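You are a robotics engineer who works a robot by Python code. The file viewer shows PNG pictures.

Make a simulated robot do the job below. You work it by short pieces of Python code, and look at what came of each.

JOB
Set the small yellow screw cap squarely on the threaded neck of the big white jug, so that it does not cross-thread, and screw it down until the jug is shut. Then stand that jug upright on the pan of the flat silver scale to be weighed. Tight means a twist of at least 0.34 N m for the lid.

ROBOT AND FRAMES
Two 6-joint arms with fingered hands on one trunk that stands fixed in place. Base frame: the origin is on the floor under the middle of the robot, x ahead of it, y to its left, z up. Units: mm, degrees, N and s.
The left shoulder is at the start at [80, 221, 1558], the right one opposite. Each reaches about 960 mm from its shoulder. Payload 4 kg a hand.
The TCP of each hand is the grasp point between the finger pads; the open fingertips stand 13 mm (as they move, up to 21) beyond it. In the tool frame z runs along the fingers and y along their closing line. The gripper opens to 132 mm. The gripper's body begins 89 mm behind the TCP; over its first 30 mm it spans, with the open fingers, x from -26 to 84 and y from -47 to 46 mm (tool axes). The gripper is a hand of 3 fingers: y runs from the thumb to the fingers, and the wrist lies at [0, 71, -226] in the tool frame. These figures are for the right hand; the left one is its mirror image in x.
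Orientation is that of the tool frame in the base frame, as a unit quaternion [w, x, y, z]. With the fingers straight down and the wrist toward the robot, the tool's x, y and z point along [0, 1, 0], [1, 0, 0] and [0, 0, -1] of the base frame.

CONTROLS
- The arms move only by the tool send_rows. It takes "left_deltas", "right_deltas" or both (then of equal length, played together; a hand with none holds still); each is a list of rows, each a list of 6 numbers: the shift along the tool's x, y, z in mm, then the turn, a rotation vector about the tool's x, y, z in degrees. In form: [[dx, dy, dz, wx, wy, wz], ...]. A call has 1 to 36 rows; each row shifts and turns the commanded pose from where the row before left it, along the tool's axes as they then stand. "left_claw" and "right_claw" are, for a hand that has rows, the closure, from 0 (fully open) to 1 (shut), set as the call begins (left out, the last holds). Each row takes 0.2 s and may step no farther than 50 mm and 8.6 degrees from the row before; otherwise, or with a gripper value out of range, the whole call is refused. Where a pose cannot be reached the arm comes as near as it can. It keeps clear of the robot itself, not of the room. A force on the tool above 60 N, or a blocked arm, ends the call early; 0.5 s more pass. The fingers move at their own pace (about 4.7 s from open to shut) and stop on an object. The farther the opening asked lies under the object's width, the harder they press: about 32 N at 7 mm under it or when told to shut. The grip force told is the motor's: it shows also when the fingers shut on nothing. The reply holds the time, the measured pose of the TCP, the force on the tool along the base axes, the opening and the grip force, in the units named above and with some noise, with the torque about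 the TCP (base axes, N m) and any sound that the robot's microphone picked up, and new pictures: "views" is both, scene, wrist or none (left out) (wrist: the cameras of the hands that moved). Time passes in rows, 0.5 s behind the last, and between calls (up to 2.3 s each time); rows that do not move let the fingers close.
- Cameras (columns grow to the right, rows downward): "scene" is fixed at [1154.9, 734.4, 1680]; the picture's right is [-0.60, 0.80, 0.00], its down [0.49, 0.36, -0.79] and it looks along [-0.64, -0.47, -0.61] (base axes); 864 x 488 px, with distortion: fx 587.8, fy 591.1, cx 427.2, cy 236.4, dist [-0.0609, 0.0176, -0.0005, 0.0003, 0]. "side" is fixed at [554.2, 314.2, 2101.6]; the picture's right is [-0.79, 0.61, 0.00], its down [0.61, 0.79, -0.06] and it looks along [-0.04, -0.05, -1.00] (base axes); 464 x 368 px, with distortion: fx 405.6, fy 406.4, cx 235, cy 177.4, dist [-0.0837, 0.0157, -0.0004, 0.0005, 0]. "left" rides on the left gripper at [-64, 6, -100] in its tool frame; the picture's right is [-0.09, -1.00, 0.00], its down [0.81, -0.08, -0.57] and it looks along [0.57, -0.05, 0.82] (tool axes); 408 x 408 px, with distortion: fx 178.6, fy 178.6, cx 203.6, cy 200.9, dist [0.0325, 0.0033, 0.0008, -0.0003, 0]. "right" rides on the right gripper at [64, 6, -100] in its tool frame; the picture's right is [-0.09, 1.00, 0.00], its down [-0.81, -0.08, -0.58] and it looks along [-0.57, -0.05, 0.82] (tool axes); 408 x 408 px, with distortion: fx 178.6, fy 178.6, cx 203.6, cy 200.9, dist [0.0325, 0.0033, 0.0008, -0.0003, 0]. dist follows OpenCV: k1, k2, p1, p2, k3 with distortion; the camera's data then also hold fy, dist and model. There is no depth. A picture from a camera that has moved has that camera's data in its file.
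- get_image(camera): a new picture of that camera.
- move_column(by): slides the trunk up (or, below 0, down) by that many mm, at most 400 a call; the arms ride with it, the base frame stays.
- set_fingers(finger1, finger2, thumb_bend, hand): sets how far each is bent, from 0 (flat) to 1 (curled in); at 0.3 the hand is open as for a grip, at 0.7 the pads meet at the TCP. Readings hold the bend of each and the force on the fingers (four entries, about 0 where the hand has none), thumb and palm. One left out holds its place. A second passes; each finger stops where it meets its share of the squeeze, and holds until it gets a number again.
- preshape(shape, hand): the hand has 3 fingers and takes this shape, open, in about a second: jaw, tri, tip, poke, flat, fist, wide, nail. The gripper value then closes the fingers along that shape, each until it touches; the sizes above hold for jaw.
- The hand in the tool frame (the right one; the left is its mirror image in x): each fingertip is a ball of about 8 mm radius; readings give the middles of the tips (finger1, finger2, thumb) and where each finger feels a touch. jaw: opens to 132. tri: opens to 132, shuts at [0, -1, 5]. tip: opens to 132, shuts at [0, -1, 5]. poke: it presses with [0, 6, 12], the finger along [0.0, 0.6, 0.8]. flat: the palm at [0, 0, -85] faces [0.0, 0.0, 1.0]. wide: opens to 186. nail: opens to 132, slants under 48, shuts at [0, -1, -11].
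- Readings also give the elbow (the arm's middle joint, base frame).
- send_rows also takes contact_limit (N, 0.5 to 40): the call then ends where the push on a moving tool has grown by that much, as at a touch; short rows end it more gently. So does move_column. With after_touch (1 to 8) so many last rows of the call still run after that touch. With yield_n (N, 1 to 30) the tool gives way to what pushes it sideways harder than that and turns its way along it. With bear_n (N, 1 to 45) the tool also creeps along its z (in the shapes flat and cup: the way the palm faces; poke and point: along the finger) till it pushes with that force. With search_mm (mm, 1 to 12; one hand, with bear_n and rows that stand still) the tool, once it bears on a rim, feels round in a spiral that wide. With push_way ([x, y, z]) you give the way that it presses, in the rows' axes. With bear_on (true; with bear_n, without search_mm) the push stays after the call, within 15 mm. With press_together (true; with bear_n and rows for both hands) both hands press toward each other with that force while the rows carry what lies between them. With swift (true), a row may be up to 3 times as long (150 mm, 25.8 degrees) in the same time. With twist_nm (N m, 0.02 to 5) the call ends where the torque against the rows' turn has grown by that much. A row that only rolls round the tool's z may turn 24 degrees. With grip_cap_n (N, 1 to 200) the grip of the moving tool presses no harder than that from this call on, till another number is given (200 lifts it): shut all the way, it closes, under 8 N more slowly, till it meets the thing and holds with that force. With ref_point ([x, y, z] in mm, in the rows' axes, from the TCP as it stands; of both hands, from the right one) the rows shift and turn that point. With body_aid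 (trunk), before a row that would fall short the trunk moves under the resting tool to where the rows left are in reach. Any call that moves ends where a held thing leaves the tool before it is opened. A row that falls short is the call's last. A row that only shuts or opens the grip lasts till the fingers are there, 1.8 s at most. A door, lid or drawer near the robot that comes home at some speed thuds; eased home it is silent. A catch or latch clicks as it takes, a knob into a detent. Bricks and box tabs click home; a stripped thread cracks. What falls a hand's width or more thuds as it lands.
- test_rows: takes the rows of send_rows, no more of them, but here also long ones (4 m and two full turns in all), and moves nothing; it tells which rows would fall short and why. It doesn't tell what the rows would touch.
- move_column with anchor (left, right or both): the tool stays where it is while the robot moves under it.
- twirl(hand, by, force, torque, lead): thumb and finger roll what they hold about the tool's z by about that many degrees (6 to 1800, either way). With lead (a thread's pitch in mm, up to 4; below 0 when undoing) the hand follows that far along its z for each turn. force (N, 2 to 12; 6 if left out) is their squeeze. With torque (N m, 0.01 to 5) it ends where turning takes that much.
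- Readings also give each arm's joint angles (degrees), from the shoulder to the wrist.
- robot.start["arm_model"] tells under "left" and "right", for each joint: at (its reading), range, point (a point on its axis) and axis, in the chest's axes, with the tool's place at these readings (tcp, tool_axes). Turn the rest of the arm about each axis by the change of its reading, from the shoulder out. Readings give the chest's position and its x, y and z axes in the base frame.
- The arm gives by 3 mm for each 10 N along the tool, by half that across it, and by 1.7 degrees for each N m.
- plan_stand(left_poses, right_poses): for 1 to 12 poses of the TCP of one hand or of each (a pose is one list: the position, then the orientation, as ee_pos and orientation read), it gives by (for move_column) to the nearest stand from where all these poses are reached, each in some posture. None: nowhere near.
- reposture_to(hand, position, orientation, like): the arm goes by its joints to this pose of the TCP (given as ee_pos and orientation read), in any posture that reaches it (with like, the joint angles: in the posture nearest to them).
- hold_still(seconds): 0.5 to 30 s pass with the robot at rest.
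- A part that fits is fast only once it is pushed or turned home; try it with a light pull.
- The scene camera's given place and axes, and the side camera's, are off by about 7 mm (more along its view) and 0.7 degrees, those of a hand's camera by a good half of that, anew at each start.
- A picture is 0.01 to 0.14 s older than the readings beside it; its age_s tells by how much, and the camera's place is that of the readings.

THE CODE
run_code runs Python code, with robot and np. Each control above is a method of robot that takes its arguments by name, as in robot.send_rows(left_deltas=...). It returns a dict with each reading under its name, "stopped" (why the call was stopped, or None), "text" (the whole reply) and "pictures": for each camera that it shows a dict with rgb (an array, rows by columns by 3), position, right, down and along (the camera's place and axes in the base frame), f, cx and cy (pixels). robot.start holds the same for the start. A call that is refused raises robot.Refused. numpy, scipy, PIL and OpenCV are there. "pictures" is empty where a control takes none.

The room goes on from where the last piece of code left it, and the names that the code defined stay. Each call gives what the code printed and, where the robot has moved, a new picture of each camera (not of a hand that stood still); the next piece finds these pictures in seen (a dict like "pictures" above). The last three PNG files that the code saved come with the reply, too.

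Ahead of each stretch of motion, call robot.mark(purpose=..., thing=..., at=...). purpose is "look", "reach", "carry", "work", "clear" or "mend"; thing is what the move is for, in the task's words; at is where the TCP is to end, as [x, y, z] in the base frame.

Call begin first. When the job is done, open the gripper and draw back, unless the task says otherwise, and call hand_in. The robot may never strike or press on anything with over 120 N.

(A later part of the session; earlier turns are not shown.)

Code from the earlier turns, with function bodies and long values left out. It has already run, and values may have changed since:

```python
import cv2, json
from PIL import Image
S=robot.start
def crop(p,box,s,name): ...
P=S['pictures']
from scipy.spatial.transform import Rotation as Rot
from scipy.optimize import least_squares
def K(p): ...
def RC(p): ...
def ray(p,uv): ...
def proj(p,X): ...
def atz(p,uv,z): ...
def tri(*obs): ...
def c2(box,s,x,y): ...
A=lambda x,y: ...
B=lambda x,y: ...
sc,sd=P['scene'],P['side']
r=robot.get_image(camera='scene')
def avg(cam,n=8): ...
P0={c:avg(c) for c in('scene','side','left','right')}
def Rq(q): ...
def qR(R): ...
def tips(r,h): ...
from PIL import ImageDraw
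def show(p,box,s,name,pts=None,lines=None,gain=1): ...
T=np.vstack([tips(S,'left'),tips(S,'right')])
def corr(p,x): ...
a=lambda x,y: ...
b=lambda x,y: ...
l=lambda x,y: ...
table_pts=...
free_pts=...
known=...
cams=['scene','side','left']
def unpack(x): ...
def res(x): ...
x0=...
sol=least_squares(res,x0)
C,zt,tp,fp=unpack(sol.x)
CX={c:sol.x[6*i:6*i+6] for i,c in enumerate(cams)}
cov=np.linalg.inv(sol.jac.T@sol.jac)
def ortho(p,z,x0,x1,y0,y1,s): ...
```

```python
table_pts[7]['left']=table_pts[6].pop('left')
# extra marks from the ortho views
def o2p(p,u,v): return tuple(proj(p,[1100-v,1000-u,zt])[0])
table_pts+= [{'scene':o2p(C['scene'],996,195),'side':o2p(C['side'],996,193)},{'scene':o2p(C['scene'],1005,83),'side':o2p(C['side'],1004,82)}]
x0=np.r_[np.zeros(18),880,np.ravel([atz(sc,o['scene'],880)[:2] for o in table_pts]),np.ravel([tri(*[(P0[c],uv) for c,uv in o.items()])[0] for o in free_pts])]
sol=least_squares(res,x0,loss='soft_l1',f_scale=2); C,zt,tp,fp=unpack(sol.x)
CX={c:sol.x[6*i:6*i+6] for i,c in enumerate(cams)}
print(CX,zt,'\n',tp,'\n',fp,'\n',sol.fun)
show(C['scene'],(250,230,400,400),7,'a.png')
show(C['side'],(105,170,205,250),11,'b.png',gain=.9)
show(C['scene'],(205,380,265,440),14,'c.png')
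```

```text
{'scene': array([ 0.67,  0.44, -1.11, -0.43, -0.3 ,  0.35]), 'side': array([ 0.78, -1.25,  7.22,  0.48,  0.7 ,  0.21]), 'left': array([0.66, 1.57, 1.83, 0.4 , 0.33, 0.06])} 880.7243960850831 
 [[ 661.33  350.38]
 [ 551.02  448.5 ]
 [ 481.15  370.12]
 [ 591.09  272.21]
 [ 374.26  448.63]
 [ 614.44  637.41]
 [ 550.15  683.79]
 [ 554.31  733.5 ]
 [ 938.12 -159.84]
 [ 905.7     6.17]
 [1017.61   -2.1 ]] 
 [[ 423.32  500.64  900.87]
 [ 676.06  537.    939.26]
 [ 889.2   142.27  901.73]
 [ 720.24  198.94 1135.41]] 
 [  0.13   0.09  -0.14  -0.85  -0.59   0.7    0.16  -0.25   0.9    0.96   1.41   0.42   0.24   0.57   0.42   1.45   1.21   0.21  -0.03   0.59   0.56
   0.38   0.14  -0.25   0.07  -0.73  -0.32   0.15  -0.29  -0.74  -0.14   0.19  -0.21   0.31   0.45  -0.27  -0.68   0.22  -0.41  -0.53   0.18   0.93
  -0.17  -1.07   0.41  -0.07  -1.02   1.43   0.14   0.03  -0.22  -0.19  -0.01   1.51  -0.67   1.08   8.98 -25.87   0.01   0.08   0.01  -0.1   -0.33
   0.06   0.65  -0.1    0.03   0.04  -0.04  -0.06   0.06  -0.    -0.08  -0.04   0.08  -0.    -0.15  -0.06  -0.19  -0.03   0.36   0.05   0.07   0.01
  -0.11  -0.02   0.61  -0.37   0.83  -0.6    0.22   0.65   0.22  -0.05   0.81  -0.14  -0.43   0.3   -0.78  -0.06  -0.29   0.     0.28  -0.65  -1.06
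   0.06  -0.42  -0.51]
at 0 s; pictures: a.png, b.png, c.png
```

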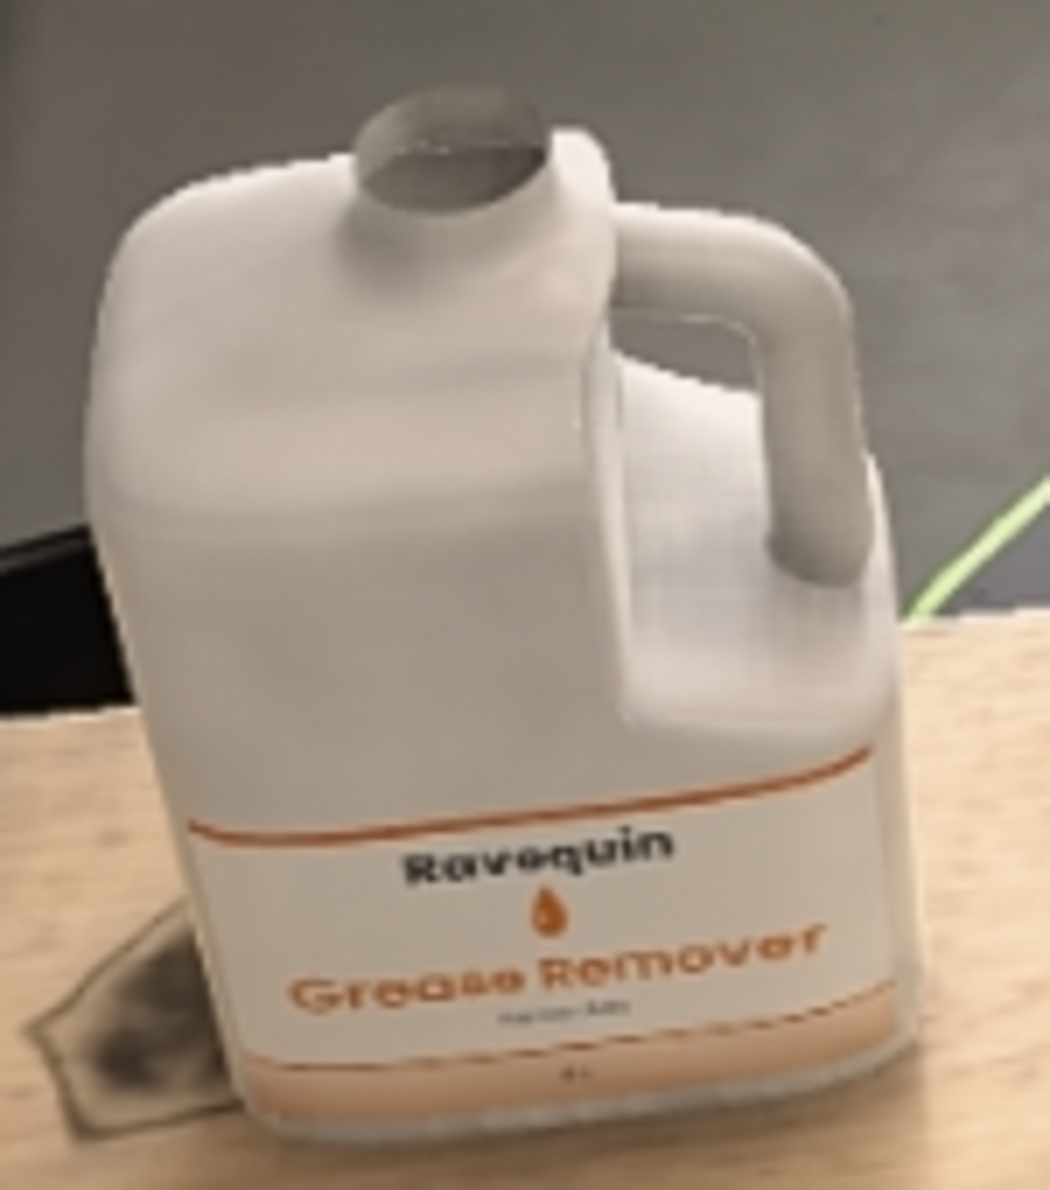

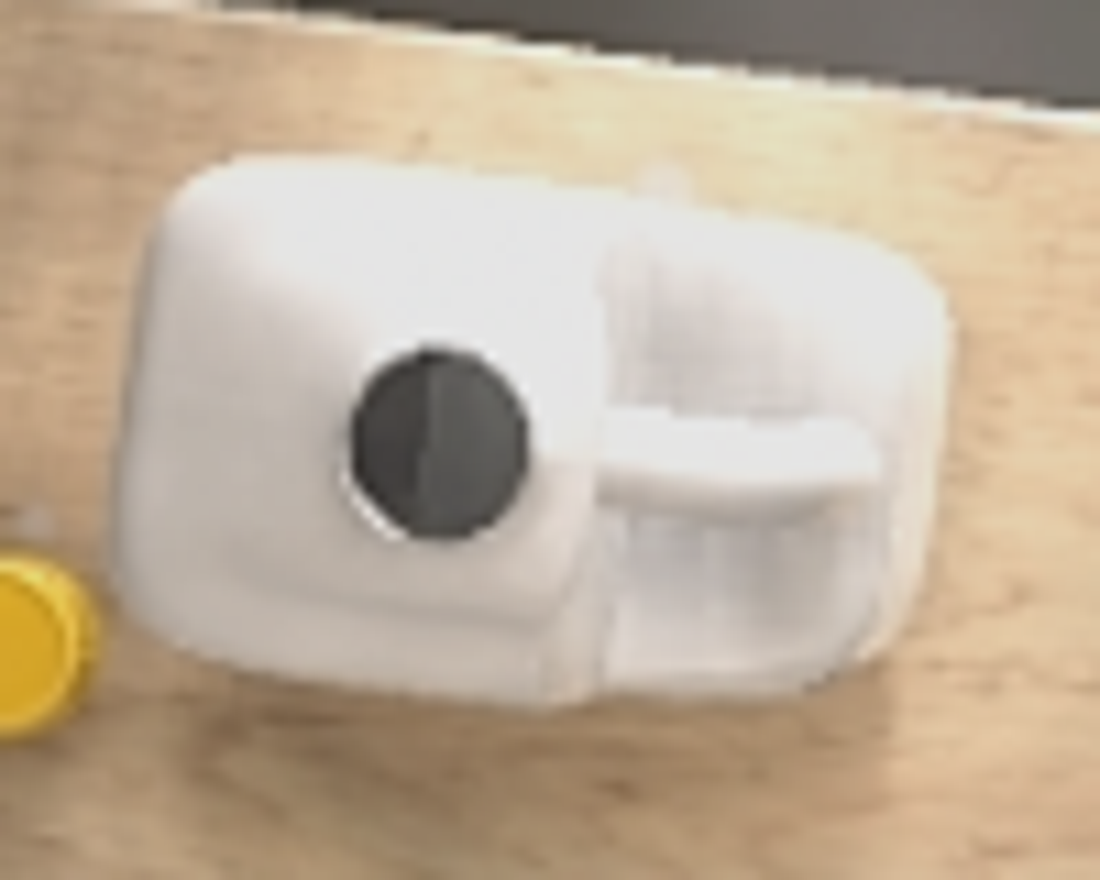

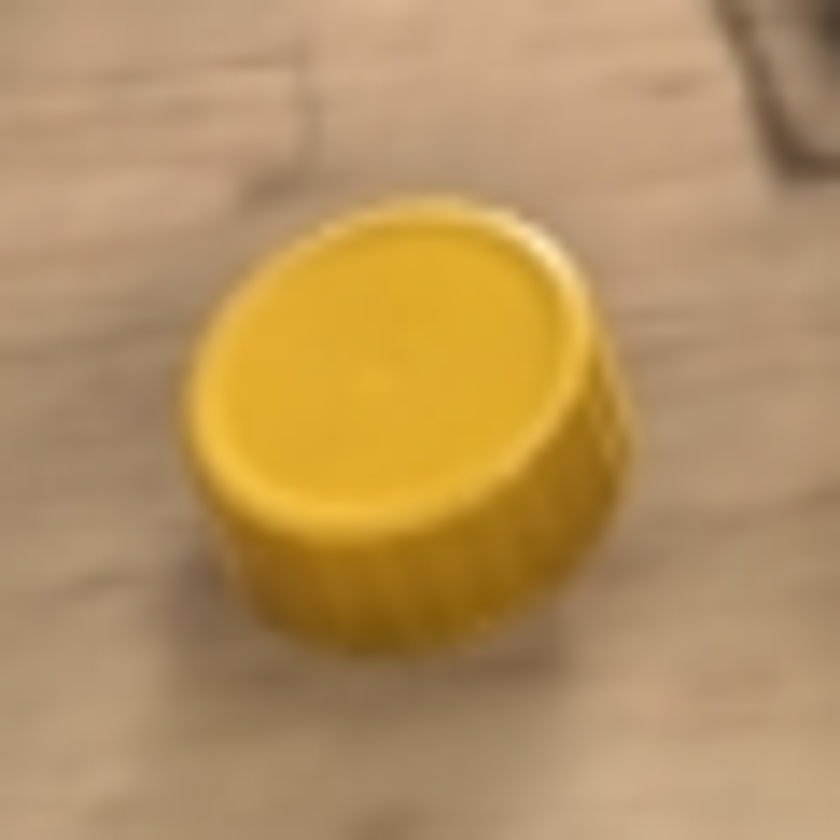

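```python
table_pts[7].pop('left')
sol=least_squares(res,sol.x,loss='soft_l1',f_scale=2); C,zt,tp,fp=unpack(sol.x)
CX={c:sol.x[6*i:6*i+6] for i,c in enumerate(cams)}
print(CX,zt,'\n',fp)
sc,sd=C['scene'],C['side']
A=lambda x,y:c2((250,230),7,x,y); B=lambda x,y:c2((105,170),11,x,y); Cc=lambda x,y:c2((205,380),14,x,y)
def circ(c,r,n=48): 
    t=np.linspace(0,2*np.pi,n+1); return np.c_[c[0]+r*np.cos(t),c[1]+r*np.sin(t),np.full(n+1,c[2])]
print('neck',tri((sc,A(453,149)),(sd,B(440,443))))
for uv in [(350,443),(530,443),(440,346),(440,540)]: print(atz(sd,B(*uv),1135.4))
print('handle root',tri((sc,A(612,256)),(sd,B(600,452))))
print('handle foot',tri((sc,A(818,550)),(sd,B(840,460))))
print('ledge corner',tri((sc,A(628,718)),(sd,B(608,685))))
print('bottom edge'); 
for uv in [(250,1110),(300,1140),(400,1143),(600,1122),(800,1092),(890,1068),(915,1035)]: print(atz(sc,A(*uv),zt))
print('far bottom edge (side)')
for uv in [(270,157),(450,173),(600,198),(820,228),(910,260),(953,320),(940,500),(910,610)]: print(atz(sd,B(*uv),zt+8))
print('near shoulder edge (side)')
for uv in [(145,250),(120,420),(112,560),(150,635),(240,672),(400,695),(540,710)]: print(atz(sd,B(*uv),1085))
cap=fp[2]; neck=fp[3]
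show(sc,(205,380,265,440),14,'c.png',lines=[circ(cap,23),circ([cap[0],cap[1],zt],24)])
show(sc,(250,230,400,400),7,'a.png',lines=[circ(neck,20),circ(neck-[0,0,15],20)])
```

```text
{'scene': array([ 0.87, -0.53, -1.52, -0.47, -0.3 ,  0.31]), 'side': array([ 0.78, -1.36,  6.5 ,  0.47,  0.72,  0.16]), 'left': array([ 0.85,  0.59,  1.44, -0.03,  0.19,  0.21])} 880.8689052659428 
 [[ 422.88  500.84  900.94]
 [ 675.76  537.32  939.51]
 [ 889.27  142.62  901.91]
 [ 720.23  199.15 1135.75]]
neck (array([ 720.01,  199.33, 1135.94]), [0.2, 0.2])
[ 735.4   187.52 1135.4 ]
[ 704.57  211.29 1135.4 ]
[ 707.42  182.83 1135.4 ]
[ 732.51  215.95 1135.4 ]
handle root (array([ 698.46,  219.17, 1101.66]), [0.4, 0.4])
handle foot (array([ 668.74,  245.82, 1004.87]), [1.6, 1.6])
ledge corner (array([ 743.37,  256.21, 1019.62]), [0.5, 0.5])
bottom edge
[804.78 169.53 880.87]
[803.64 185.71 880.87]
[789.87 205.55 880.87]
[756.76 239.63 880.87]
[721.5  272.23 880.87]
[703.14 285.   880.87]
[691.91 283.42 880.87]
far bottom edge (side)
[753.17  80.11 888.87]
[716.87 113.68 888.87]
[688.65 144.07 888.87]
[646.34 187.06 888.87]
[632.31 208.84 888.87]
[632.95 228.8  888.87]
[665.17 265.05 888.87]
[689.52 283.49 888.87]
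near shoulder edge (side)
[ 755.91  117.37 1085.  ]
[ 783.55  144.66 1085.  ]
[ 804.   168.8 1085. ]
[ 807.27  187.58 1085.  ]
[ 795.99  206.73 1085.  ]
[ 770.23  233.03 1085.  ]
[ 747.09  255.06 1085.  ]
at 0 s; pictures: c.png, a.png
```

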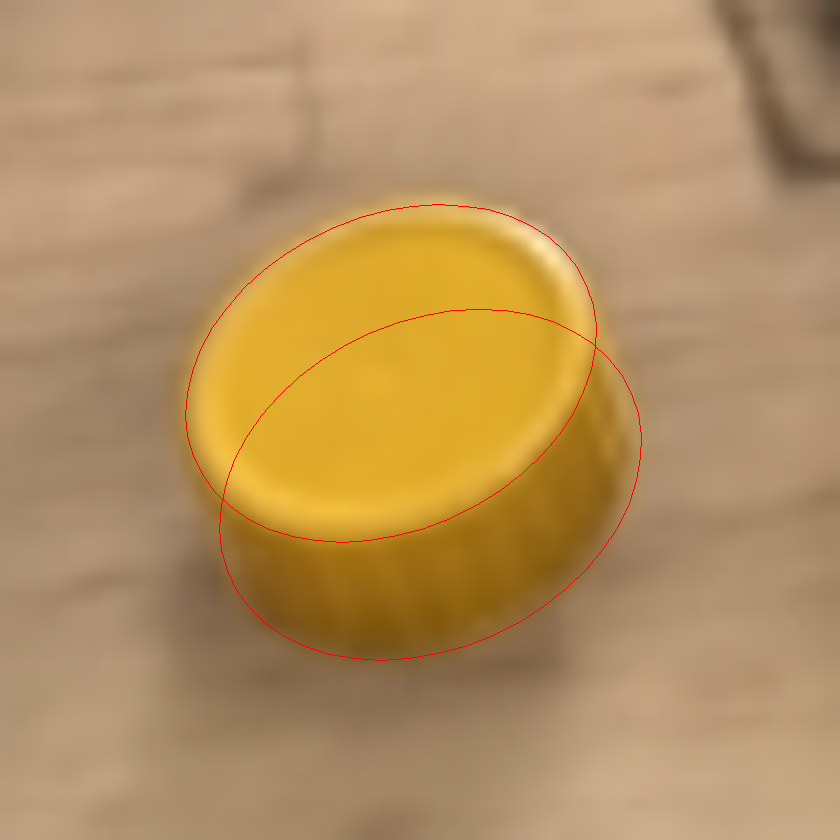

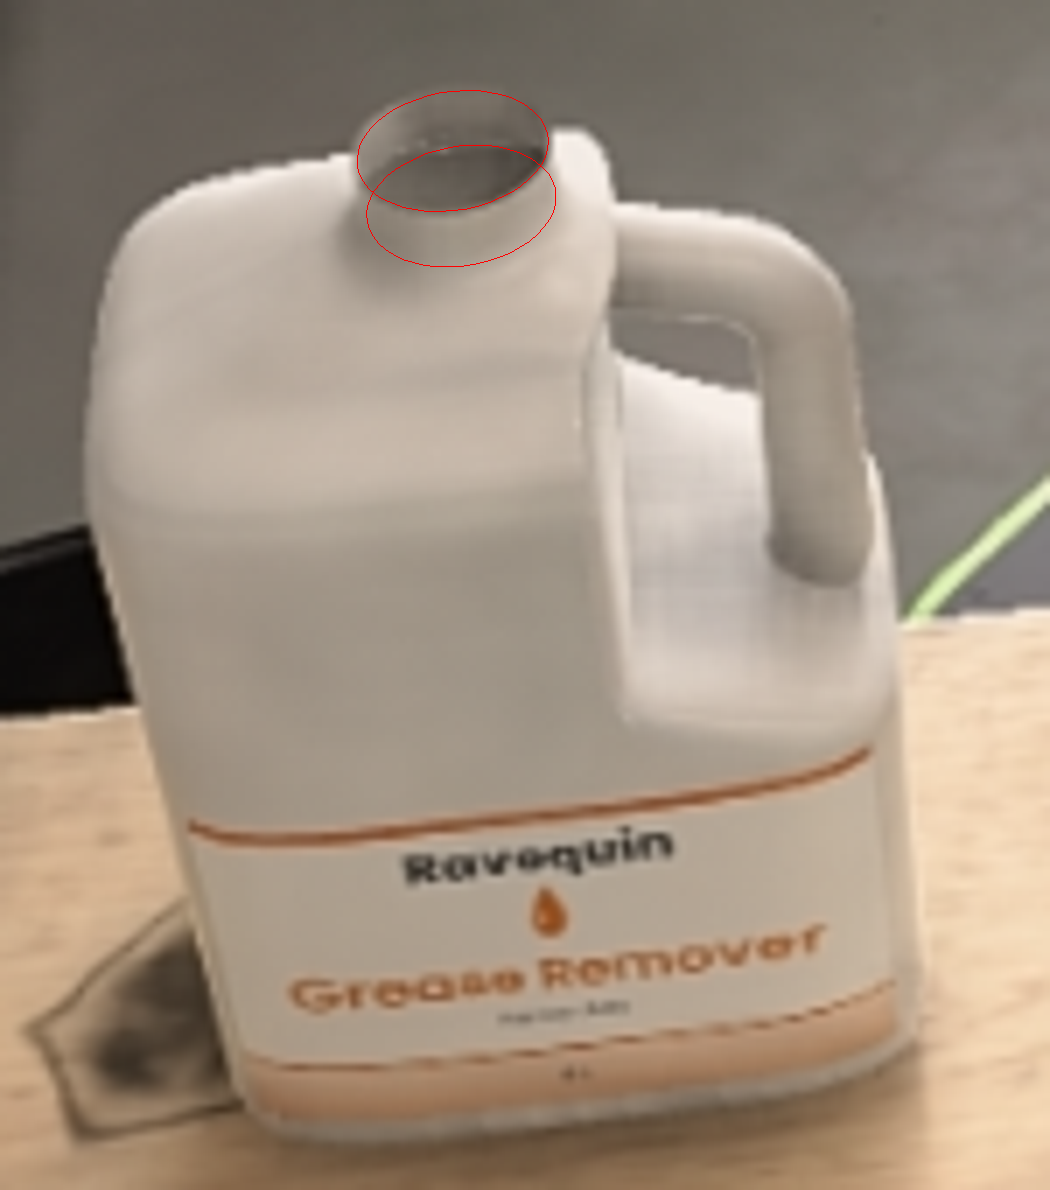

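```python
AM=S['arm_model']; CH0=np.array(S['chest position']); CHR=np.array(S['chest axes']).T
JI=[0,1,3,4,5,6]
def fk(h,q,cz=CH0[2],full=False):
    m=AM[h]; R=np.eye(3); t=np.zeros(3); pts=[];axs=[]
    for i in range(7):
        p=np.array(m['point'][i]); ax=np.array(m['axis'][i])
        pts.append(R@p+t); axs.append(R@ax)
        if i==2: continue
        Ri=Rot.from_rotvec(ax/np.linalg.norm(ax)*np.radians(q[i]-m['at'][i])).as_matrix()
        t=t+R@(p-Ri@p); R=R@Ri
    ch=np.array([CH0[0],CH0[1],cz])
    pos=CHR@(R@np.array(m['tcp'])+t)+ch; Rt=CHR@R@np.array(m['tool_axes']).T
    if full: return pos,Rt,np.array(pts)@CHR.T+ch,np.array(axs)@CHR.T
    return pos,Rt
def ik(h,pos,R,q0,cz=CH0[2]):
    rg=np.array(AM[h]['range'])[JI]; rg[2,0]=12.5
    def f(x):
        q=np.zeros(7);q[JI]=x;p,Rr=fk(h,q,cz)
        return np.r_[p-pos,Rot.from_matrix(Rr@R.T).as_rotvec()*300]
    s=least_squares(f,np.clip(np.array(q0,float)[JI],rg[:,0]+.1,rg[:,1]-.1),bounds=(rg[:,0],rg[:,1]))
    q=np.zeros(7);q[JI]=s.x; return q,float(np.linalg.norm(s.fun))
for h in('left','right'):
    p,R,pts,axs=fk(h,S[h+'_joint angles'],full=True); print(h,p,S[h+'_ee_pos'],'\n',pts)
# finger joints from the left camera, in the tool frame
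RL=Rq(S['left_orientation']); pL=np.array(S['left_ee_pos'])
def tool_at_x(uv,x):
    o,d=ray(C['left'],uv); o=RL.T@(o-pL); d=RL.T@d; return o+d*(x-o[0])/d[0]
for n,uv,x in [('pip',(128,626),-22),('dip',(201,508),-21),('tip',(262,497),-12),('thumb ip',(1057,744),-10),('thumb tip',(944,600),0),
  ('f1 inner',(305,495),-12),('f1 inner',(277,575),-12),('f1 inner',(262,660),-12),('f1 inner',(290,780),-12),('f1 inner',(338,975),-12),
  ('th inner',(903,600),0),('th inner',(915,680),0),('th inner',(930,755),0),('th inner',(905,860),0),('th inner',(880,1010),0)]:
    print(n,tool_at_x(l(*uv),x))
def ring(c,ax,r,n=32):
    ax=ax/np.linalg.norm(ax); e=np.cross(ax,[.3,.5,.8]);e/=np.linalg.norm(e);g=np.cross(ax,e);t=np.linspace(0,2*np.pi,n+1)
    return c+r*(np.outer(np.cos(t),e)+np.outer(np.sin(t),g))
Ls=[]
for h in('left','right'):
    p,R,pts,axs=fk(h,S[h+'_joint angles'],full=True)
    Ls+=[ring(pts[5]+s*35*axs[5],axs[5],40) for s in(-1,1)]+[ring(pts[3]+s*40*axs[3],axs[3],50) for s in(-1,1)]+[pts[[1,3,4,5,6]]]
show(sc,(130,0,580,330),3,'a.png',lines=Ls,gain=1.2)
show(sd,(20,0,440,300),3,'b.png',lines=Ls,gain=1.2)
```

```text
left [565.24 399.15 944.46] [566.7, 399.7, 941.4] 
 [[  80.06  221.05 1662.23]
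 [  80.1   221.   1558.63]
 [ 145.38  242.   1469.49]
 [ 326.49  300.14 1284.72]
 [ 419.88  330.08 1222.92]
 [ 635.46  399.41 1170.2 ]
 [ 590.67  399.3  1116.47]]
right [ 597.61 -220.56  945.33] [599.6, -221.0, 943.4] 
 [[  80.06 -220.65 1662.25]
 [  80.1  -220.6  1558.65]
 [ 150.51 -220.64 1470.91]
 [ 344.61 -220.63 1290.17]
 [ 441.76 -220.67 1227.03]
 [ 667.52 -220.59 1171.17]
 [ 622.7  -220.61 1117.38]]
pip [-22.    58.1  -50.34]
dip [-21.    68.81 -19.81]
tip [-12.    74.     3.59]
thumb ip [-10.   -59.03 -48.37]
thumb tip [  0.   -74.98   3.04]
f1 inner [-12.    66.88   6.16]
f1 inner [-12.    57.97 -23.77]
f1 inner [-12.    50.07 -43.96]
f1 inner [-12.    37.93 -62.2 ]
f1 inner [-12.    25.65 -80.02]
th inner [ -0.   -64.8    1.74]
th inner [ -0.   -54.4  -25.56]
th inner [  0.   -48.24 -43.17]
th inner [  0.   -35.85 -60.83]
th inner [  0.   -25.38 -77.09]
at 0 s; pictures: a.png, b.png
```

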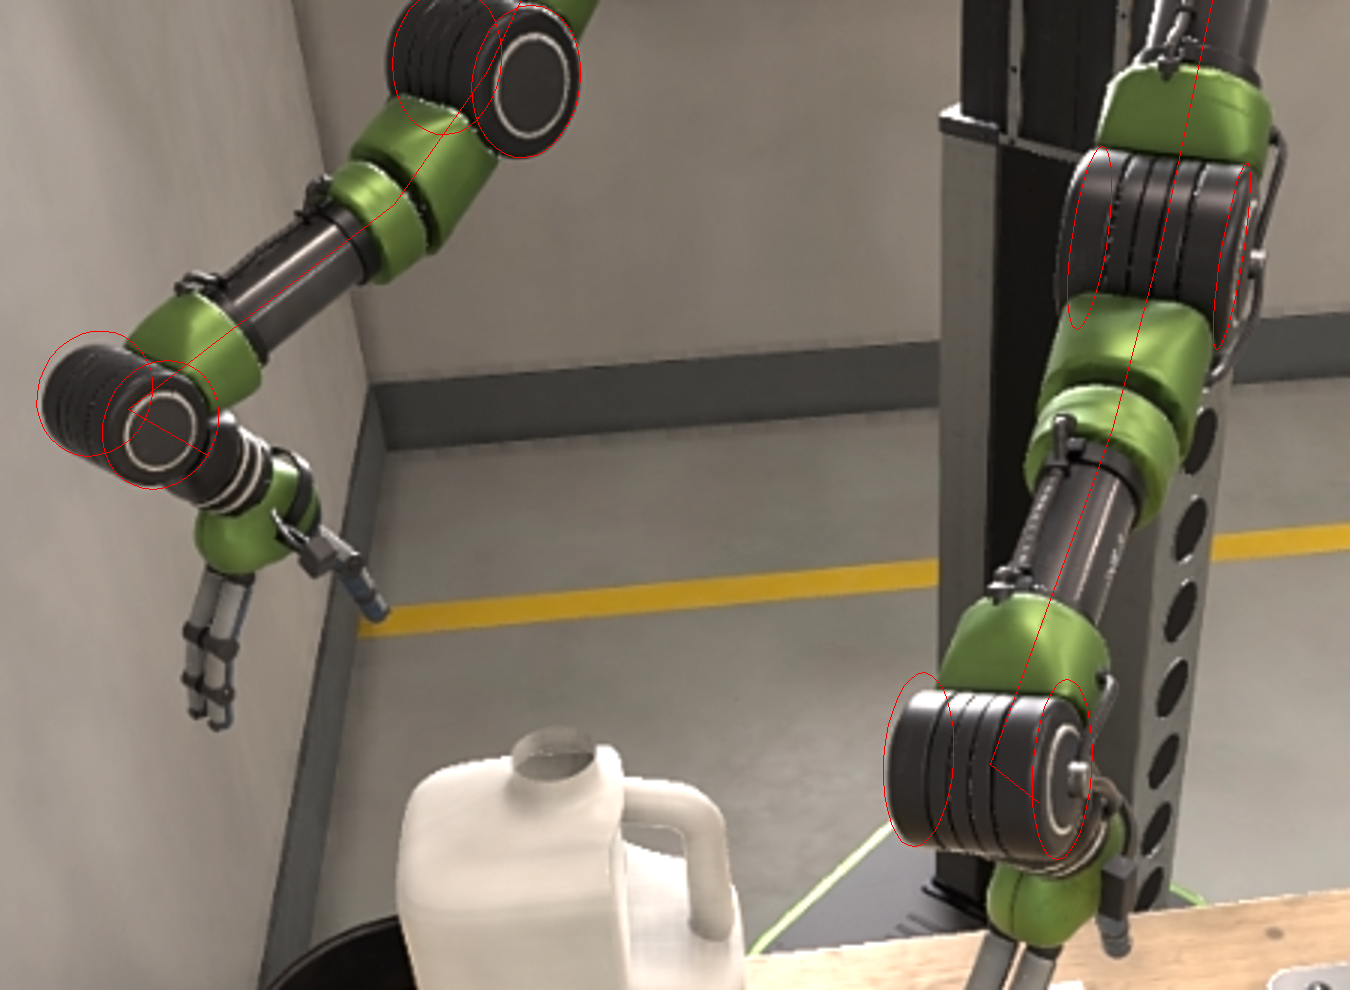

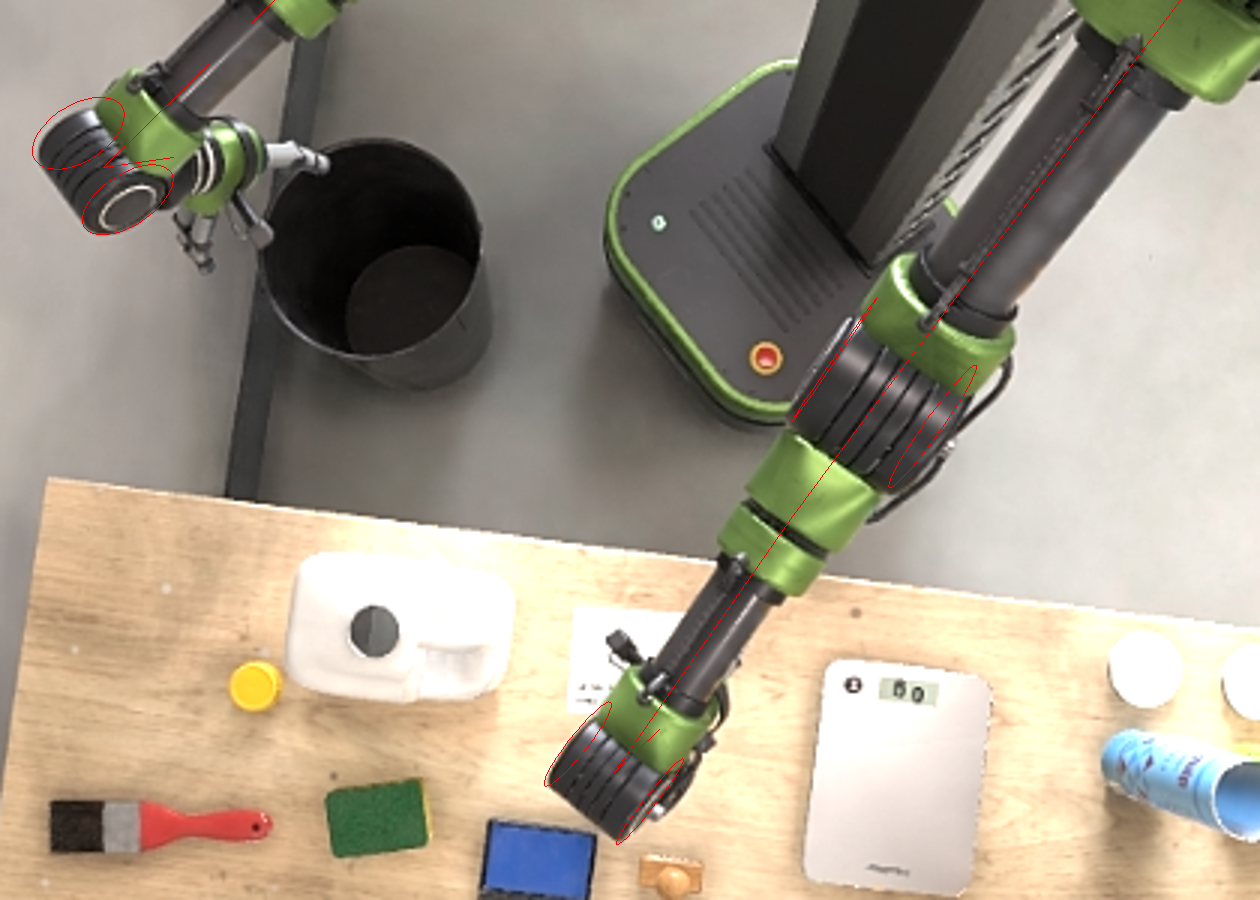

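```python
def onplane(p,uv,X0,n):
    o,d=ray(p,uv); return o+d*((np.array(X0)-o)@n)/(d@n)
# jug outline from above (top silhouette at ~z 1080) and scene bottom edge
pts=[atz(sd,B(*uv),1080)[:2] for uv in [(145,250),(120,420),(112,560),(150,635),(240,672),(400,695),(540,710),(190,180),(270,157),(450,173),(590,197)]]
pts+=[atz(sd,B(*uv),1010)[:2] for uv in [(700,212),(820,228),(700,700),(800,688)]]
pts+=[atz(sd,B(*uv),zt+8)[:2] for uv in [(953,320),(940,500),(910,610)]]
pts=np.array(pts)
def sdrr(P2,c,th,a_,b_,r):
    u=np.array([np.cos(th),np.sin(th)]);v=np.array([u[1],-u[0]])
    q=np.c_[np.abs((P2-c)@u)-a_+r,np.abs((P2-c)@v)-b_+r]
    return np.linalg.norm(np.maximum(q,0),axis=1)+np.minimum(q.max(1),0)-r
s=least_squares(lambda x:sdrr(pts,x[:2],x[2],*x[3:]),[720,199,np.radians(134),84,59,28]); print(s.x,np.degrees(s.x[2]),s.fun)
JUG=s.x.copy(); th=JUG[2]; U=np.array([np.cos(th),np.sin(th),0]);V=np.array([U[1],-U[0],0]);Z=np.array([0,0,1.])
J0=np.array([720.1,199.2,0])
for n,uv in [('crease',(350,535)),('crease',(560,490)),('edge',(590,480)),('edge',(626,715)),('ledge',(750,735)),('drop',(550,912))]:
    X=onplane(sc,A(*uv),J0+58.5*V,V); print(n,(X-J0)@U,X[2])
for n,uv in [('h top',(700,207)),('h under',(700,317)),('h out',(862,420)),('h in',(762,420))]:
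    X=onplane(sc,A(*uv),J0,V); print(n,(X-J0)@U,X[2])
print('scale corners',[atz(sd,b(*uv),901) for uv in [(630,235),(970,270),(920,718),(580,685)]], 'display',atz(sd,b(795,330),901))
print('wall',[atz(sd,uv,0)@U for uv in [(105,165),(120,20)]],[atz(sd,uv,100)@U for uv in [(95,165),(112,15)]])
def Rhand(az,al,be=0):
    # approach azimuth az, tilt al about y (camera side low for right hand), be about x
    a_=np.array([np.cos(np.radians(az)),np.sin(np.radians(az)),0]); y=np.cross(Z,a_)
    z=a_*np.sin(np.radians(al))-Z*np.cos(np.radians(al)); R=np.array([np.cross(y,z),y,z]).T
    return R@Rot.from_rotvec([np.radians(be),0,0]).as_matrix()
NE=np.array([0.7046,0.7096,0])
def armpts(h,q,cz,op=70):
    p,R,P_,ax=fk(h,q,cz,True); sx=1 if h=='right' else -1; o={}
    seg=lambda a_,b_,r,n=8:np.c_[np.linspace(a_,b_,n),np.full(n,r)]
    rg=lambda c,ax_,r:np.c_[ring(c,ax_,r,16),np.zeros(17)]
    o['upper']=seg(P_[1],P_[3],45); o['elbow']=np.vstack([rg(P_[3]+s*45*ax[3],ax[3],52) for s in(-1,1)])
    o['fore']=np.vstack([seg(P_[3],P_[4],47),seg(P_[4],P_[5],40,12)])
    o['wrist']=np.vstack([rg(P_[5]+s*38*ax[5],ax[5],38) for s in(-1,1)]+[seg(P_[5],p+R@[0,-5,-135],33)])
    w=lambda v:p+R@np.array(v,float)
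    o['body']=np.vstack([seg(w([0,-20,-110]),w([0,20,-110]),30,3)])
    o['cam']=seg(w([30*sx,6,-115]),w([70*sx,6,-108]),18,4)
    t=op/2+8; k=30+0.38*t
    o['fing']=np.vstack([np.vstack([seg(w([x,s*28,-90]),w([x,s*k,-45]),11,4),seg(w([x,s*k,-45]),w([x,s*t,10]),8.5,6)]) for x,s in[(12,1),(-12,1),(0,-1)]])
    return o
def clear(h,q,cz,op=70,jug=None):
    jug=JUG if jug is None else jug; out={}
    for k,X in armpts(h,q,cz,op).items():
        d2=sdrr(X[:,:2],jug[:2],*jug[2:]); dz=X[:,2]-1118
        dj=np.hypot(np.maximum(d2,0),np.maximum(dz,0))+np.minimum(np.maximum(d2,dz),0)-X[:,3]
        d2=547-X[:,:3]@NE; dz=X[:,2]-zt
        dt=np.hypot(np.maximum(d2,0),np.maximum(dz,0))+np.minimum(np.maximum(d2,dz),0)-X[:,3]
        out[k]=(int(dj.min()),int(dt.min()))
    return out
for cz in(1158,1110):
  for az in(56,60,64):
    for al in(39,41,43,45):
        R=Rhand(az,al,2); pos=np.array([cap[0],cap[1],zt+17.5])-R@[0,0,12]
        q,e=ik('right',pos,R,[22,70,0,25,0,-35,140],cz)
        if e<2: print(cz,az,al,q,round(e,1),clear('right',q,cz), robot.plan_stand(right_poses=[list(pos)+qR(R)])['text'][:80]); 
```

```text
[720.37 199.12   2.37  84.95  58.71  32.51] 135.6682800509004 [-0.14 -0.3  -0.62  0.34  0.04  0.86  0.45  1.25 -0.22  0.42 -1.31 -0.34  0.08  0.04 -1.11  1.21  0.61 -1.27]
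crease -28.089659854344013 1084.5071585461956
crease 15.809334542183139 1090.5127586205408
edge 22.185674927709083 1092.3646967610025
edge 22.51079031276205 1022.2599546618934
ledge 48.55364248477904 1011.466519340671
drop -0.7582987552741048 961.9356979018105
h top 49.892644630081875 1113.2570525136166
h under 47.13124381832637 1082.2692344003929
h out 80.48193075973728 1046.569756133187
h in 58.162430352028835 1049.9477643175633
scale corners [array([427.95, 462.86, 901.  ]), array([305.54, 580.52, 901.  ]), array([460.93, 736.81, 901.  ]), array([582.19, 619.83, 901.  ])] display [392.46 549.58 901.  ]
wall [np.float64(-847.476861144064), np.float64(-880.521182396306)] [np.float64(-865.5552081380855), np.float64(-892.5035219142811)]
1158 56 41 [-23.04  73.79   0.    20.17 154.2   42.91  84.04] 0.0 {'upper': (301, 323), 'elbow': (281, 305), 'fore': (12, 153), 'wrist': (0, 95), 'body': (35, 78), 'cam': (66, 43), 'fing': (23, 1)} by: None
1158 56 43 [-22.77  69.98   0.    27.16 156.12  44.2   82.92] 0.0 {'upper': (307, 315), 'elbow': (287, 296), 'fore': (17, 146), 'wrist': (6, 92), 'body': (36, 76), 'cam': (66, 39), 'fing': (23, 1)} by: None
1158 56 45 [-22.51  67.37   0.    31.58 157.4   44.28  82.7 ] 0.0 {'upper': (312, 311), 'elbow': (292, 292), 'fore': (22, 140), 'wrist': (10, 88), 'body': (36, 73), 'cam': (67, 34), 'fing': (23, 0)} by: None
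1110 56 39 [-23.31  79.58   0.    16.98 154.78  46.84  81.66] 0.0 {'upper': (296, 313), 'elbow': (276, 295), 'fore': (7, 156), 'wrist': (-4, 98), 'body': (35, 81), 'cam': (65, 48), 'fing': (23, 1)} by: None
1110 56 41 [-23.04  74.59   0.    26.53 157.03  49.43  79.96] 0.0 {'upper': (300, 300), 'elbow': (281, 281), 'fore': (12, 147), 'wrist': (1, 95), 'body': (35, 78), 'cam': (66, 43), 'fing': (23, 1)} by: None
1110 56 43 [-22.77  71.65   0.    31.71 158.37  49.94  79.63] 0.0 {'upper': (305, 295), 'elbow': (285, 276), 'fore': (17, 141), 'wrist': (6, 92), 'body': (36, 76), 'cam': (66, 39), 'fing': (23, 1)} by: None
1110 56 45 [-22.51  69.31   0.    35.61 159.45  49.84  79.7 ] 0.0 {'upper': (309, 293), 'elbow': (289, 273), 'fore': (22, 135), 'wrist': (11, 88), 'body': (36, 73), 'cam': (67, 34), 'fing': (23, 0)} by: None
at 0 s; pictures: scene, side
```

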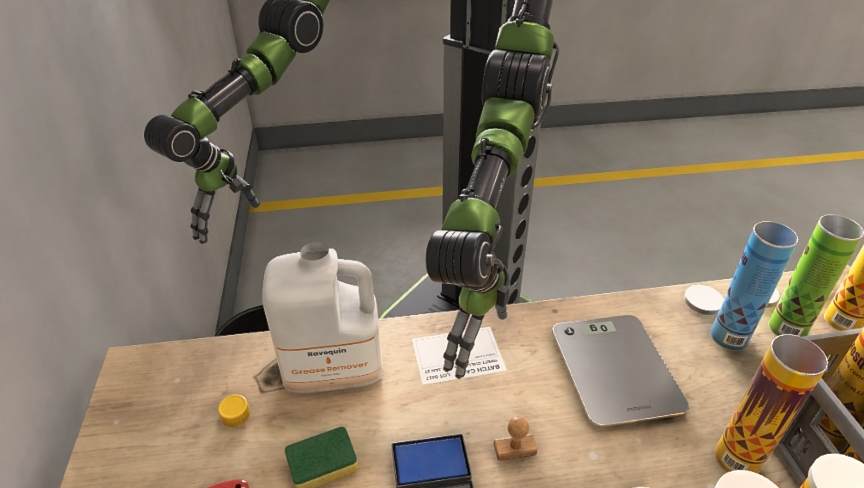

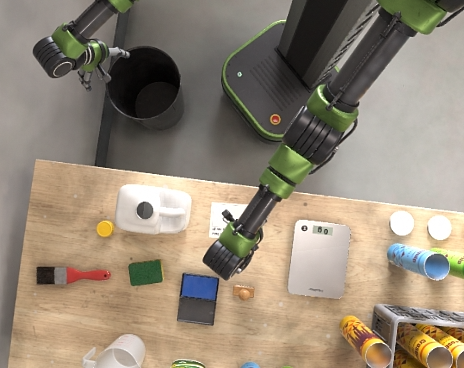

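```python
def delta(p0,R0,p1,R1): return [float(v) for v in np.r_[R0.T@(np.array(p1)-p0),np.degrees(Rot.from_matrix(R0.T@R1).as_rotvec())]]
CMD={h:(np.array(S[h+'_ee_pos']),Rq(S[h+'_orientation'])) for h in('left','right')}
def torows(h,poses,start=None):
    p,R=start or CMD[h]; rows=[]
    for p1,R1 in poses: rows.append(delta(p,R,p1,R1)); p,R=np.array(p1),R1
    return rows
q0=np.array(S['right_joint angles'])
for e4 in(45,35,28,22,16):
    q1=np.array([-22,70,0,e4,-24,-44,-97.])
    poses=[fk('right',q0+(q1-q0)*s) for s in np.linspace(0,1,9)[1:]]
    print(e4,poses[-1][0],robot.test_rows(right_deltas=torows('right',poses))['text'])
    p,R=poses[-1]
    print([robot.plan_stand(right_poses=[list(p-[0,0,d])+qR(R)])['text'] for d in(0,200,400)])
for az in(50,60,70):
    for al in(45,50,55,60,70):
        R=Rhand(az,al,0); pos=np.array([cap[0],cap[1],zt+17.5])-R@[0,0,12]
        q,e=ik('right',pos,R,[-22,70,0,25,-25,-45,-97],1158)
        print(az,al,q,round(e,1),robot.plan_stand(right_poses=[list(pos)+qR(R)])['text'][:80])
```

```text
45 [ 911.53  134.15 1473.9 ] every row is in reach
right fingertips at the last pose, as now bent (base frame): [[852.0, 176.0, 1448.0], [857.0, 188.0, 1468.0], [969.0, 92.0, 1487.0]]
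['by: None', 'by: None', 'by: None']
35 [ 905.22  131.6  1380.28] every row is in reach
right fingertips at the last pose, as now bent (base frame): [[842.0, 172.0, 1362.0], [850.0, 185.0, 1380.0], [965.0, 90.0, 1387.0]]
['by: None', 'by: None', 'by: None']
28 [ 891.86  126.2  1316.13] every row is in reach
right fingertips at the last pose, as now bent (base frame): [[827.0, 165.0, 1303.0], [837.0, 180.0, 1319.0], [952.0, 84.0, 1318.0]]
['by: None', 'by: None', 'by: None']
22 [ 874.7   119.27 1262.88] every row is in reach
right fingertips at the last pose, as now bent (base frame): [[809.0, 158.0, 1254.0], [820.0, 173.0, 1269.0], [935.0, 77.0, 1260.0]]
['by: None', 'by: None', 'by: None']
16 [ 852.48  110.29 1211.86] every row is in reach
right fingertips at the last pose, as now bent (base frame): [[786.0, 149.0, 1208.0], [799.0, 164.0, 1221.0], [912.0, 68.0, 1204.0]]
['by: None', 'by: None', 'by: None']
50 45 [-23.4   67.66   0.    31.29 -26.89 -47.28 -90.63] 0.0 by: None
50 50 [-22.88  62.44   0.    39.37 -25.15 -45.79 -89.8 ] 0.0 by: None
50 55 [-22.4   58.5    0.    44.53 -24.2  -42.87 -87.84] 0.0 by: -500.0
50 60 [-21.96  55.29   0.    47.95 -23.91 -39.07 -85.08] 0.0 by: -500.0
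50 70 [-21.24  50.46   0.    51.03 -26.05 -29.63 -76.69] 0.0 by: -500.0
60 45 [ -20.87   70.7     0.     25.02  -14.16  -39.86 -105.91] 0.0 by: None
60 50 [ -20.14   65.07    0.     34.03  -10.68  -39.32 -106.21] 0.0 by: None
60 55 [ -19.47   61.18    0.     39.15   -7.76  -36.75 -105.73] 0.0 by: None
60 60 [ -18.86   58.12    0.     42.35   -5.01  -33.12 -105.03] 0.0 by: -500.0
60 70 [ -17.88   53.72    0.     44.76    0.86  -23.66 -104.06] 0.0 by: -500.0
70 45 [ -18.59   76.68    0.     12.5     1.95  -31.49 -125.1 ] 6.6 by: None
70 50 [ -17.65   75.5     0.     12.5     8.77  -27.79 -128.44] 0.9 by: None
70 55 [ -16.83   68.63    0.     24.01   13.69  -29.6  -129.5 ] 0.0 by: None
70 60 [ -16.1    65.12    0.     28.28   19.82  -27.63 -131.86] 0.0 by: None
70 70 [ -14.93   61.23    0.     29.9    38.4   -20.96 -143.23] 0.0 by: None
at 0 s; pictures: scene, side
```

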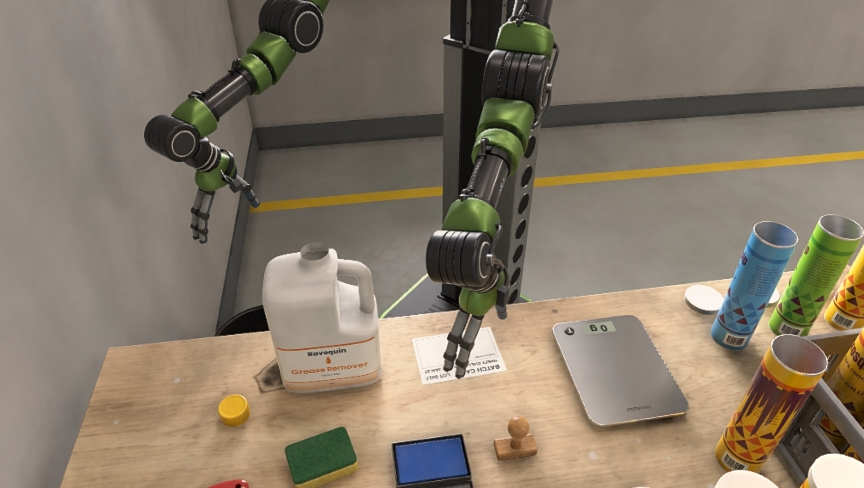

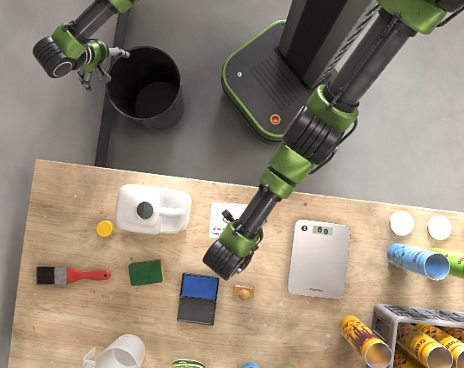

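```python
def mins(c): 
    kj=min(c,key=lambda k:c[k][0]);c2_={k:v for k,v in c.items() if k!='fing'};kt=min(c2_,key=lambda k:c[k][1]); return (kj,c[kj][0],kt,c[kt][1])
for cz in(1158,1090):
  for az,al,be in[(58,42,2),(58,43,2),(58,44,1),(59,43,2),(59,44,2),(60,44,2),(60,45,2)]:
        R=Rhand(az,al,be); pos=np.array([cap[0],cap[1],zt+17.5])-R@[0,0,12]
        q,e=ik('right',pos,R,[-22,70,0,25,-25,-45,-97],cz); P_=fk('right',q,cz,True)[2]
        print(cz,az,al,be,q,round(e,1),round(np.linalg.norm(P_[5]-P_[1]),1),mins(clear('right',q,cz)))
RLg=np.array([np.cross(V,-U),V,-U]).T; pLg=J0+14*U+[0,0,1062]
for cz in(1300,1350,1400,1450):
    q,e=ik('left',pLg,RLg,[20,30,0,80,-90,-100,0],cz); print('Lgrip',cz,q,round(e,1),mins(clear('left',q,cz,132)))
for dz in(150,200,250):
  for cz in(1558,1158,1090):
    q,e=ik('left',pLg+60*U+[0,0,dz],RLg,[20,30,0,80,-90,-100,0],cz); print('Lwait',dz,cz,q,round(e,1),mins(clear('left',q,cz,132)))
Rz=lambda d:Rot.from_rotvec([0,0,np.radians(d)]).as_matrix()
for cz in(1400,1558):
    q,e=ik('left',np.array([457,613,1082])-14*V,Rz(90)@RLg,[60,0,0,90,-90,-60,0],cz); print('Lscale',cz,q,round(e,1),mins(clear('left',q,cz,132)),fk('left',q,cz,True)[2][3])
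for al in(44,25,18):
  for cz in(1400,):
    q=[-22,70,0,25,-25,-45,-97]
    for az in range(-20,141,20):
        R=Rhand(az,al,0); pos=np.array([720,199,1140])-R@[0,0,12]
        q,e=ik('right',pos,R,[-22,70,0,35,-25,-45,-97],cz); print(al,cz,az,q,round(e,1))
```

```text
1158 58 42 2 [-22.41  72.25   0.    22.94 -22.28 -42.21 -99.69] 0.0 717.8 ('wrist', 9, 'cam', 41)
1158 58 43 2 [ -22.27   70.52    0.     26.04  -21.38  -42.71 -100.11] 0.0 715.7 ('wrist', 11, 'cam', 39)
1158 58 44 1 [ -21.82   70.05    0.     26.7   -19.13  -42.18 -101.4 ] 0.0 715.2 ('wrist', 18, 'cam', 37)
1158 59 43 2 [ -22.02   70.88    0.     25.31  -20.11  -41.92 -101.64] 0.0 716.3 ('wrist', 14, 'cam', 39)
1158 59 44 2 [ -21.88   69.42    0.     27.84  -19.32  -42.16 -101.88] 0.0 714.3 ('wrist', 17, 'cam', 36)
1158 60 44 2 [ -21.63   69.8     0.     27.07  -17.99  -41.38 -103.45] 0.0 714.9 ('wrist', 20, 'cam', 36)
1158 60 45 2 [ -21.48   68.51    0.     29.24  -17.25  -41.46 -103.59] 0.0 713.0 ('wrist', 23, 'cam', 34)
1090 58 42 2 [ -22.41   74.65    0.     29.28  -19.31  -50.4  -103.98] 0.0 713.0 ('wrist', 10, 'cam', 41)
1090 58 43 2 [ -22.27   73.29    0.     31.66  -18.66  -50.6  -104.06] 0.0 710.6 ('wrist', 13, 'cam', 39)
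1090 58 44 1 [ -21.82   72.83    0.     32.3   -16.65  -50.17 -104.97] 0.0 709.9 ('wrist', 19, 'cam', 37)
1090 59 43 2 [ -22.02   73.54    0.     31.14  -17.46  -49.97 -105.44] 0.0 711.1 ('wrist', 16, 'cam', 39)
1090 59 44 2 [ -21.88   72.31    0.     33.23  -16.84  -50.03 -105.44] 0.0 708.8 ('wrist', 18, 'cam', 36)
1090 60 44 2 [ -21.63   72.59    0.     32.66  -15.6   -49.41 -106.85] 0.0 709.5 ('wrist', 21, 'cam', 36)
1090 60 45 2 [ -21.48   71.46    0.     34.53  -14.99  -49.37 -106.8 ] 0.0 707.3 ('wrist', 24, 'cam', 34)
Lgrip 1300 [  20.74   29.4     0.     78.64  -85.23  104.31 -161.36] 0.0 ('fing', -12, 'fore', 66)
Lgrip 1350 [  20.74   28.24    0.     72.13  -87.22  104.82 -169.28] 0.0 ('fing', -12, 'fore', 97)
Lgrip 1400 [  20.69   26.49    0.     69.16  -89.33  104.23 -172.  ] 17.2 ('fing', -15, 'fore', 133)
Lgrip 1450 [  20.51   24.44    0.     68.09  -91.49  102.92 -172.  ] 43.2 ('fing', -20, 'fore', 172)
Lwait 150 1558 [  26.61   22.93    0.     72.88  -88.35  110.32 -172.  ] 14.0 ('fing', 80, 'fore', 277)
Lwait 150 1158 [  34.23   53.33    0.     73.52 -164.   -115.     86.38] 505.1 ('fing', 230, 'elbow', 32)
Lwait 150 1090 [  34.16   61.38    0.     68.7  -164.   -115.     87.29] 499.6 ('fing', 220, 'elbow', 11)
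Lwait 200 1558 [  26.61   24.28    0.     77.05  -85.7   110.52 -167.89] 0.0 ('fing', 124, 'fore', 291)
Lwait 200 1158 [  34.19   59.21    0.     70.12 -164.   -115.     87.1 ] 500.8 ('fore', 248, 'elbow', 66)
Lwait 200 1090 [  26.61   65.01    0.     90.62  -70.78   98.48 -112.93] 0.0 ('fing', 124, 'elbow', 33)
Lwait 250 1558 [  26.61   25.54    0.     83.51  -82.88  109.75 -159.71] 0.0 ('fing', 174, 'fore', 310)
Lwait 250 1158 [  26.61   62.63    0.     91.94  -70.93   98.83 -113.95] 0.0 ('fing', 174, 'elbow', 87)
Lwait 250 1090 [  26.61   71.83    0.     86.14  -70.46   97.71 -110.7 ] 0.0 ('fing', 174, 'elbow', 77)
Lscale 1400 [  59.54   -9.71    0.    115.71 -101.37   55.47 -160.45] 0.0 ('fing', 319, 'wrist', 157) [  66.98  198.75 1024.2 ]
Lscale 1558 [  58.41   -9.68    0.     98.2   -96.56   52.27 -172.  ] 47.6 ('fing', 318, 'body', 208) [  66.66  199.2  1182.18]
44 1400 -20 [ -46.77   77.15    0.     12.5   -52.98 -109.59  -17.25] 22.2
44 1400 0 [ -45.91   60.27    0.     46.75  -58.92 -104.41  -44.76] 0.0
44 1400 20 [-43.    49.45   0.    68.32 -53.18 -92.62 -65.58] 0.0
44 1400 40 [-38.15  43.97   0.    79.01 -39.34 -80.59 -84.07] 0.0
44 1400 60 [ -32.17   42.65    0.     81.56  -19.8   -70.88 -104.04] 0.0
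44 1400 80 [ -26.44   45.43    0.     76.18    2.92  -65.11 -126.63] 0.0
44 1400 100 [ -22.23   52.51    0.     62.27   25.33  -63.78 -151.39] 0.0
44 1400 120 [ -20.64   61.41    0.     45.47   40.4   -67.22 -172.  ] 19.9
44 1400 140 [ -21.65   60.2     0.     51.78   42.54  -77.63 -172.  ] 101.1
25 1400 -20 [ -42.39   80.7     0.     12.5   -40.42 -112.52  -28.85] 40.8
25 1400 0 [ -42.24   80.48    0.     12.5   -45.33 -102.37  -45.07] 7.4
25 1400 20 [-40.9   64.76   0.    45.15 -46.58 -99.66 -72.46] 0.0
25 1400 40 [-38.33  57.97   0.    59.11 -39.29 -90.65 -92.49] 0.0
25 1400 60 [ -34.85   55.07    0.     65.06  -26.67  -81.88 -111.41] 0.0
25 1400 80 [ -31.06   55.31    0.     64.56  -10.63  -74.99 -131.2 ] 0.0
25 1400 100 [ -27.69   58.75    0.     57.52    6.88  -70.72 -152.63] 0.0
25 1400 120 [ -25.9    63.82    0.     47.48   21.29  -70.35 -172.  ] 15.3
25 1400 140 [ -27.1    60.8     0.     56.18   24.67  -78.34 -172.  ] 105.5
18 1400 -20 [ -40.68   81.59    0.     12.5   -35.94 -113.88  -32.61] 50.5
18 1400 0 [ -40.84   81.36    0.     12.5   -41.71 -104.28  -49.69] 22.8
18 1400 20 [-40.13  75.     0.    25.72 -43.74 -97.73 -70.63] 0.0
18 1400 40 [-38.4   64.68   0.    47.15 -39.52 -91.98 -93.61] 0.0
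18 1400 60 [ -35.83   60.51    0.     55.78  -29.5   -83.86 -113.06] 0.0
18 1400 80 [ -32.82   59.48    0.     57.9   -15.69  -76.91 -132.67] 0.0
18 1400 100 [ -29.88   61.33    0.     54.07    0.24  -72.17 -153.5 ] 0.0
18 1400 120 [ -28.19   64.64    0.     47.49   13.96  -71.12 -172.  ] 16.0
18 1400 140 [ -29.54   61.39    0.     56.     17.43  -77.61 -172.  ] 109.2
at 0 s; pictures: none, as the robot has not moved
```

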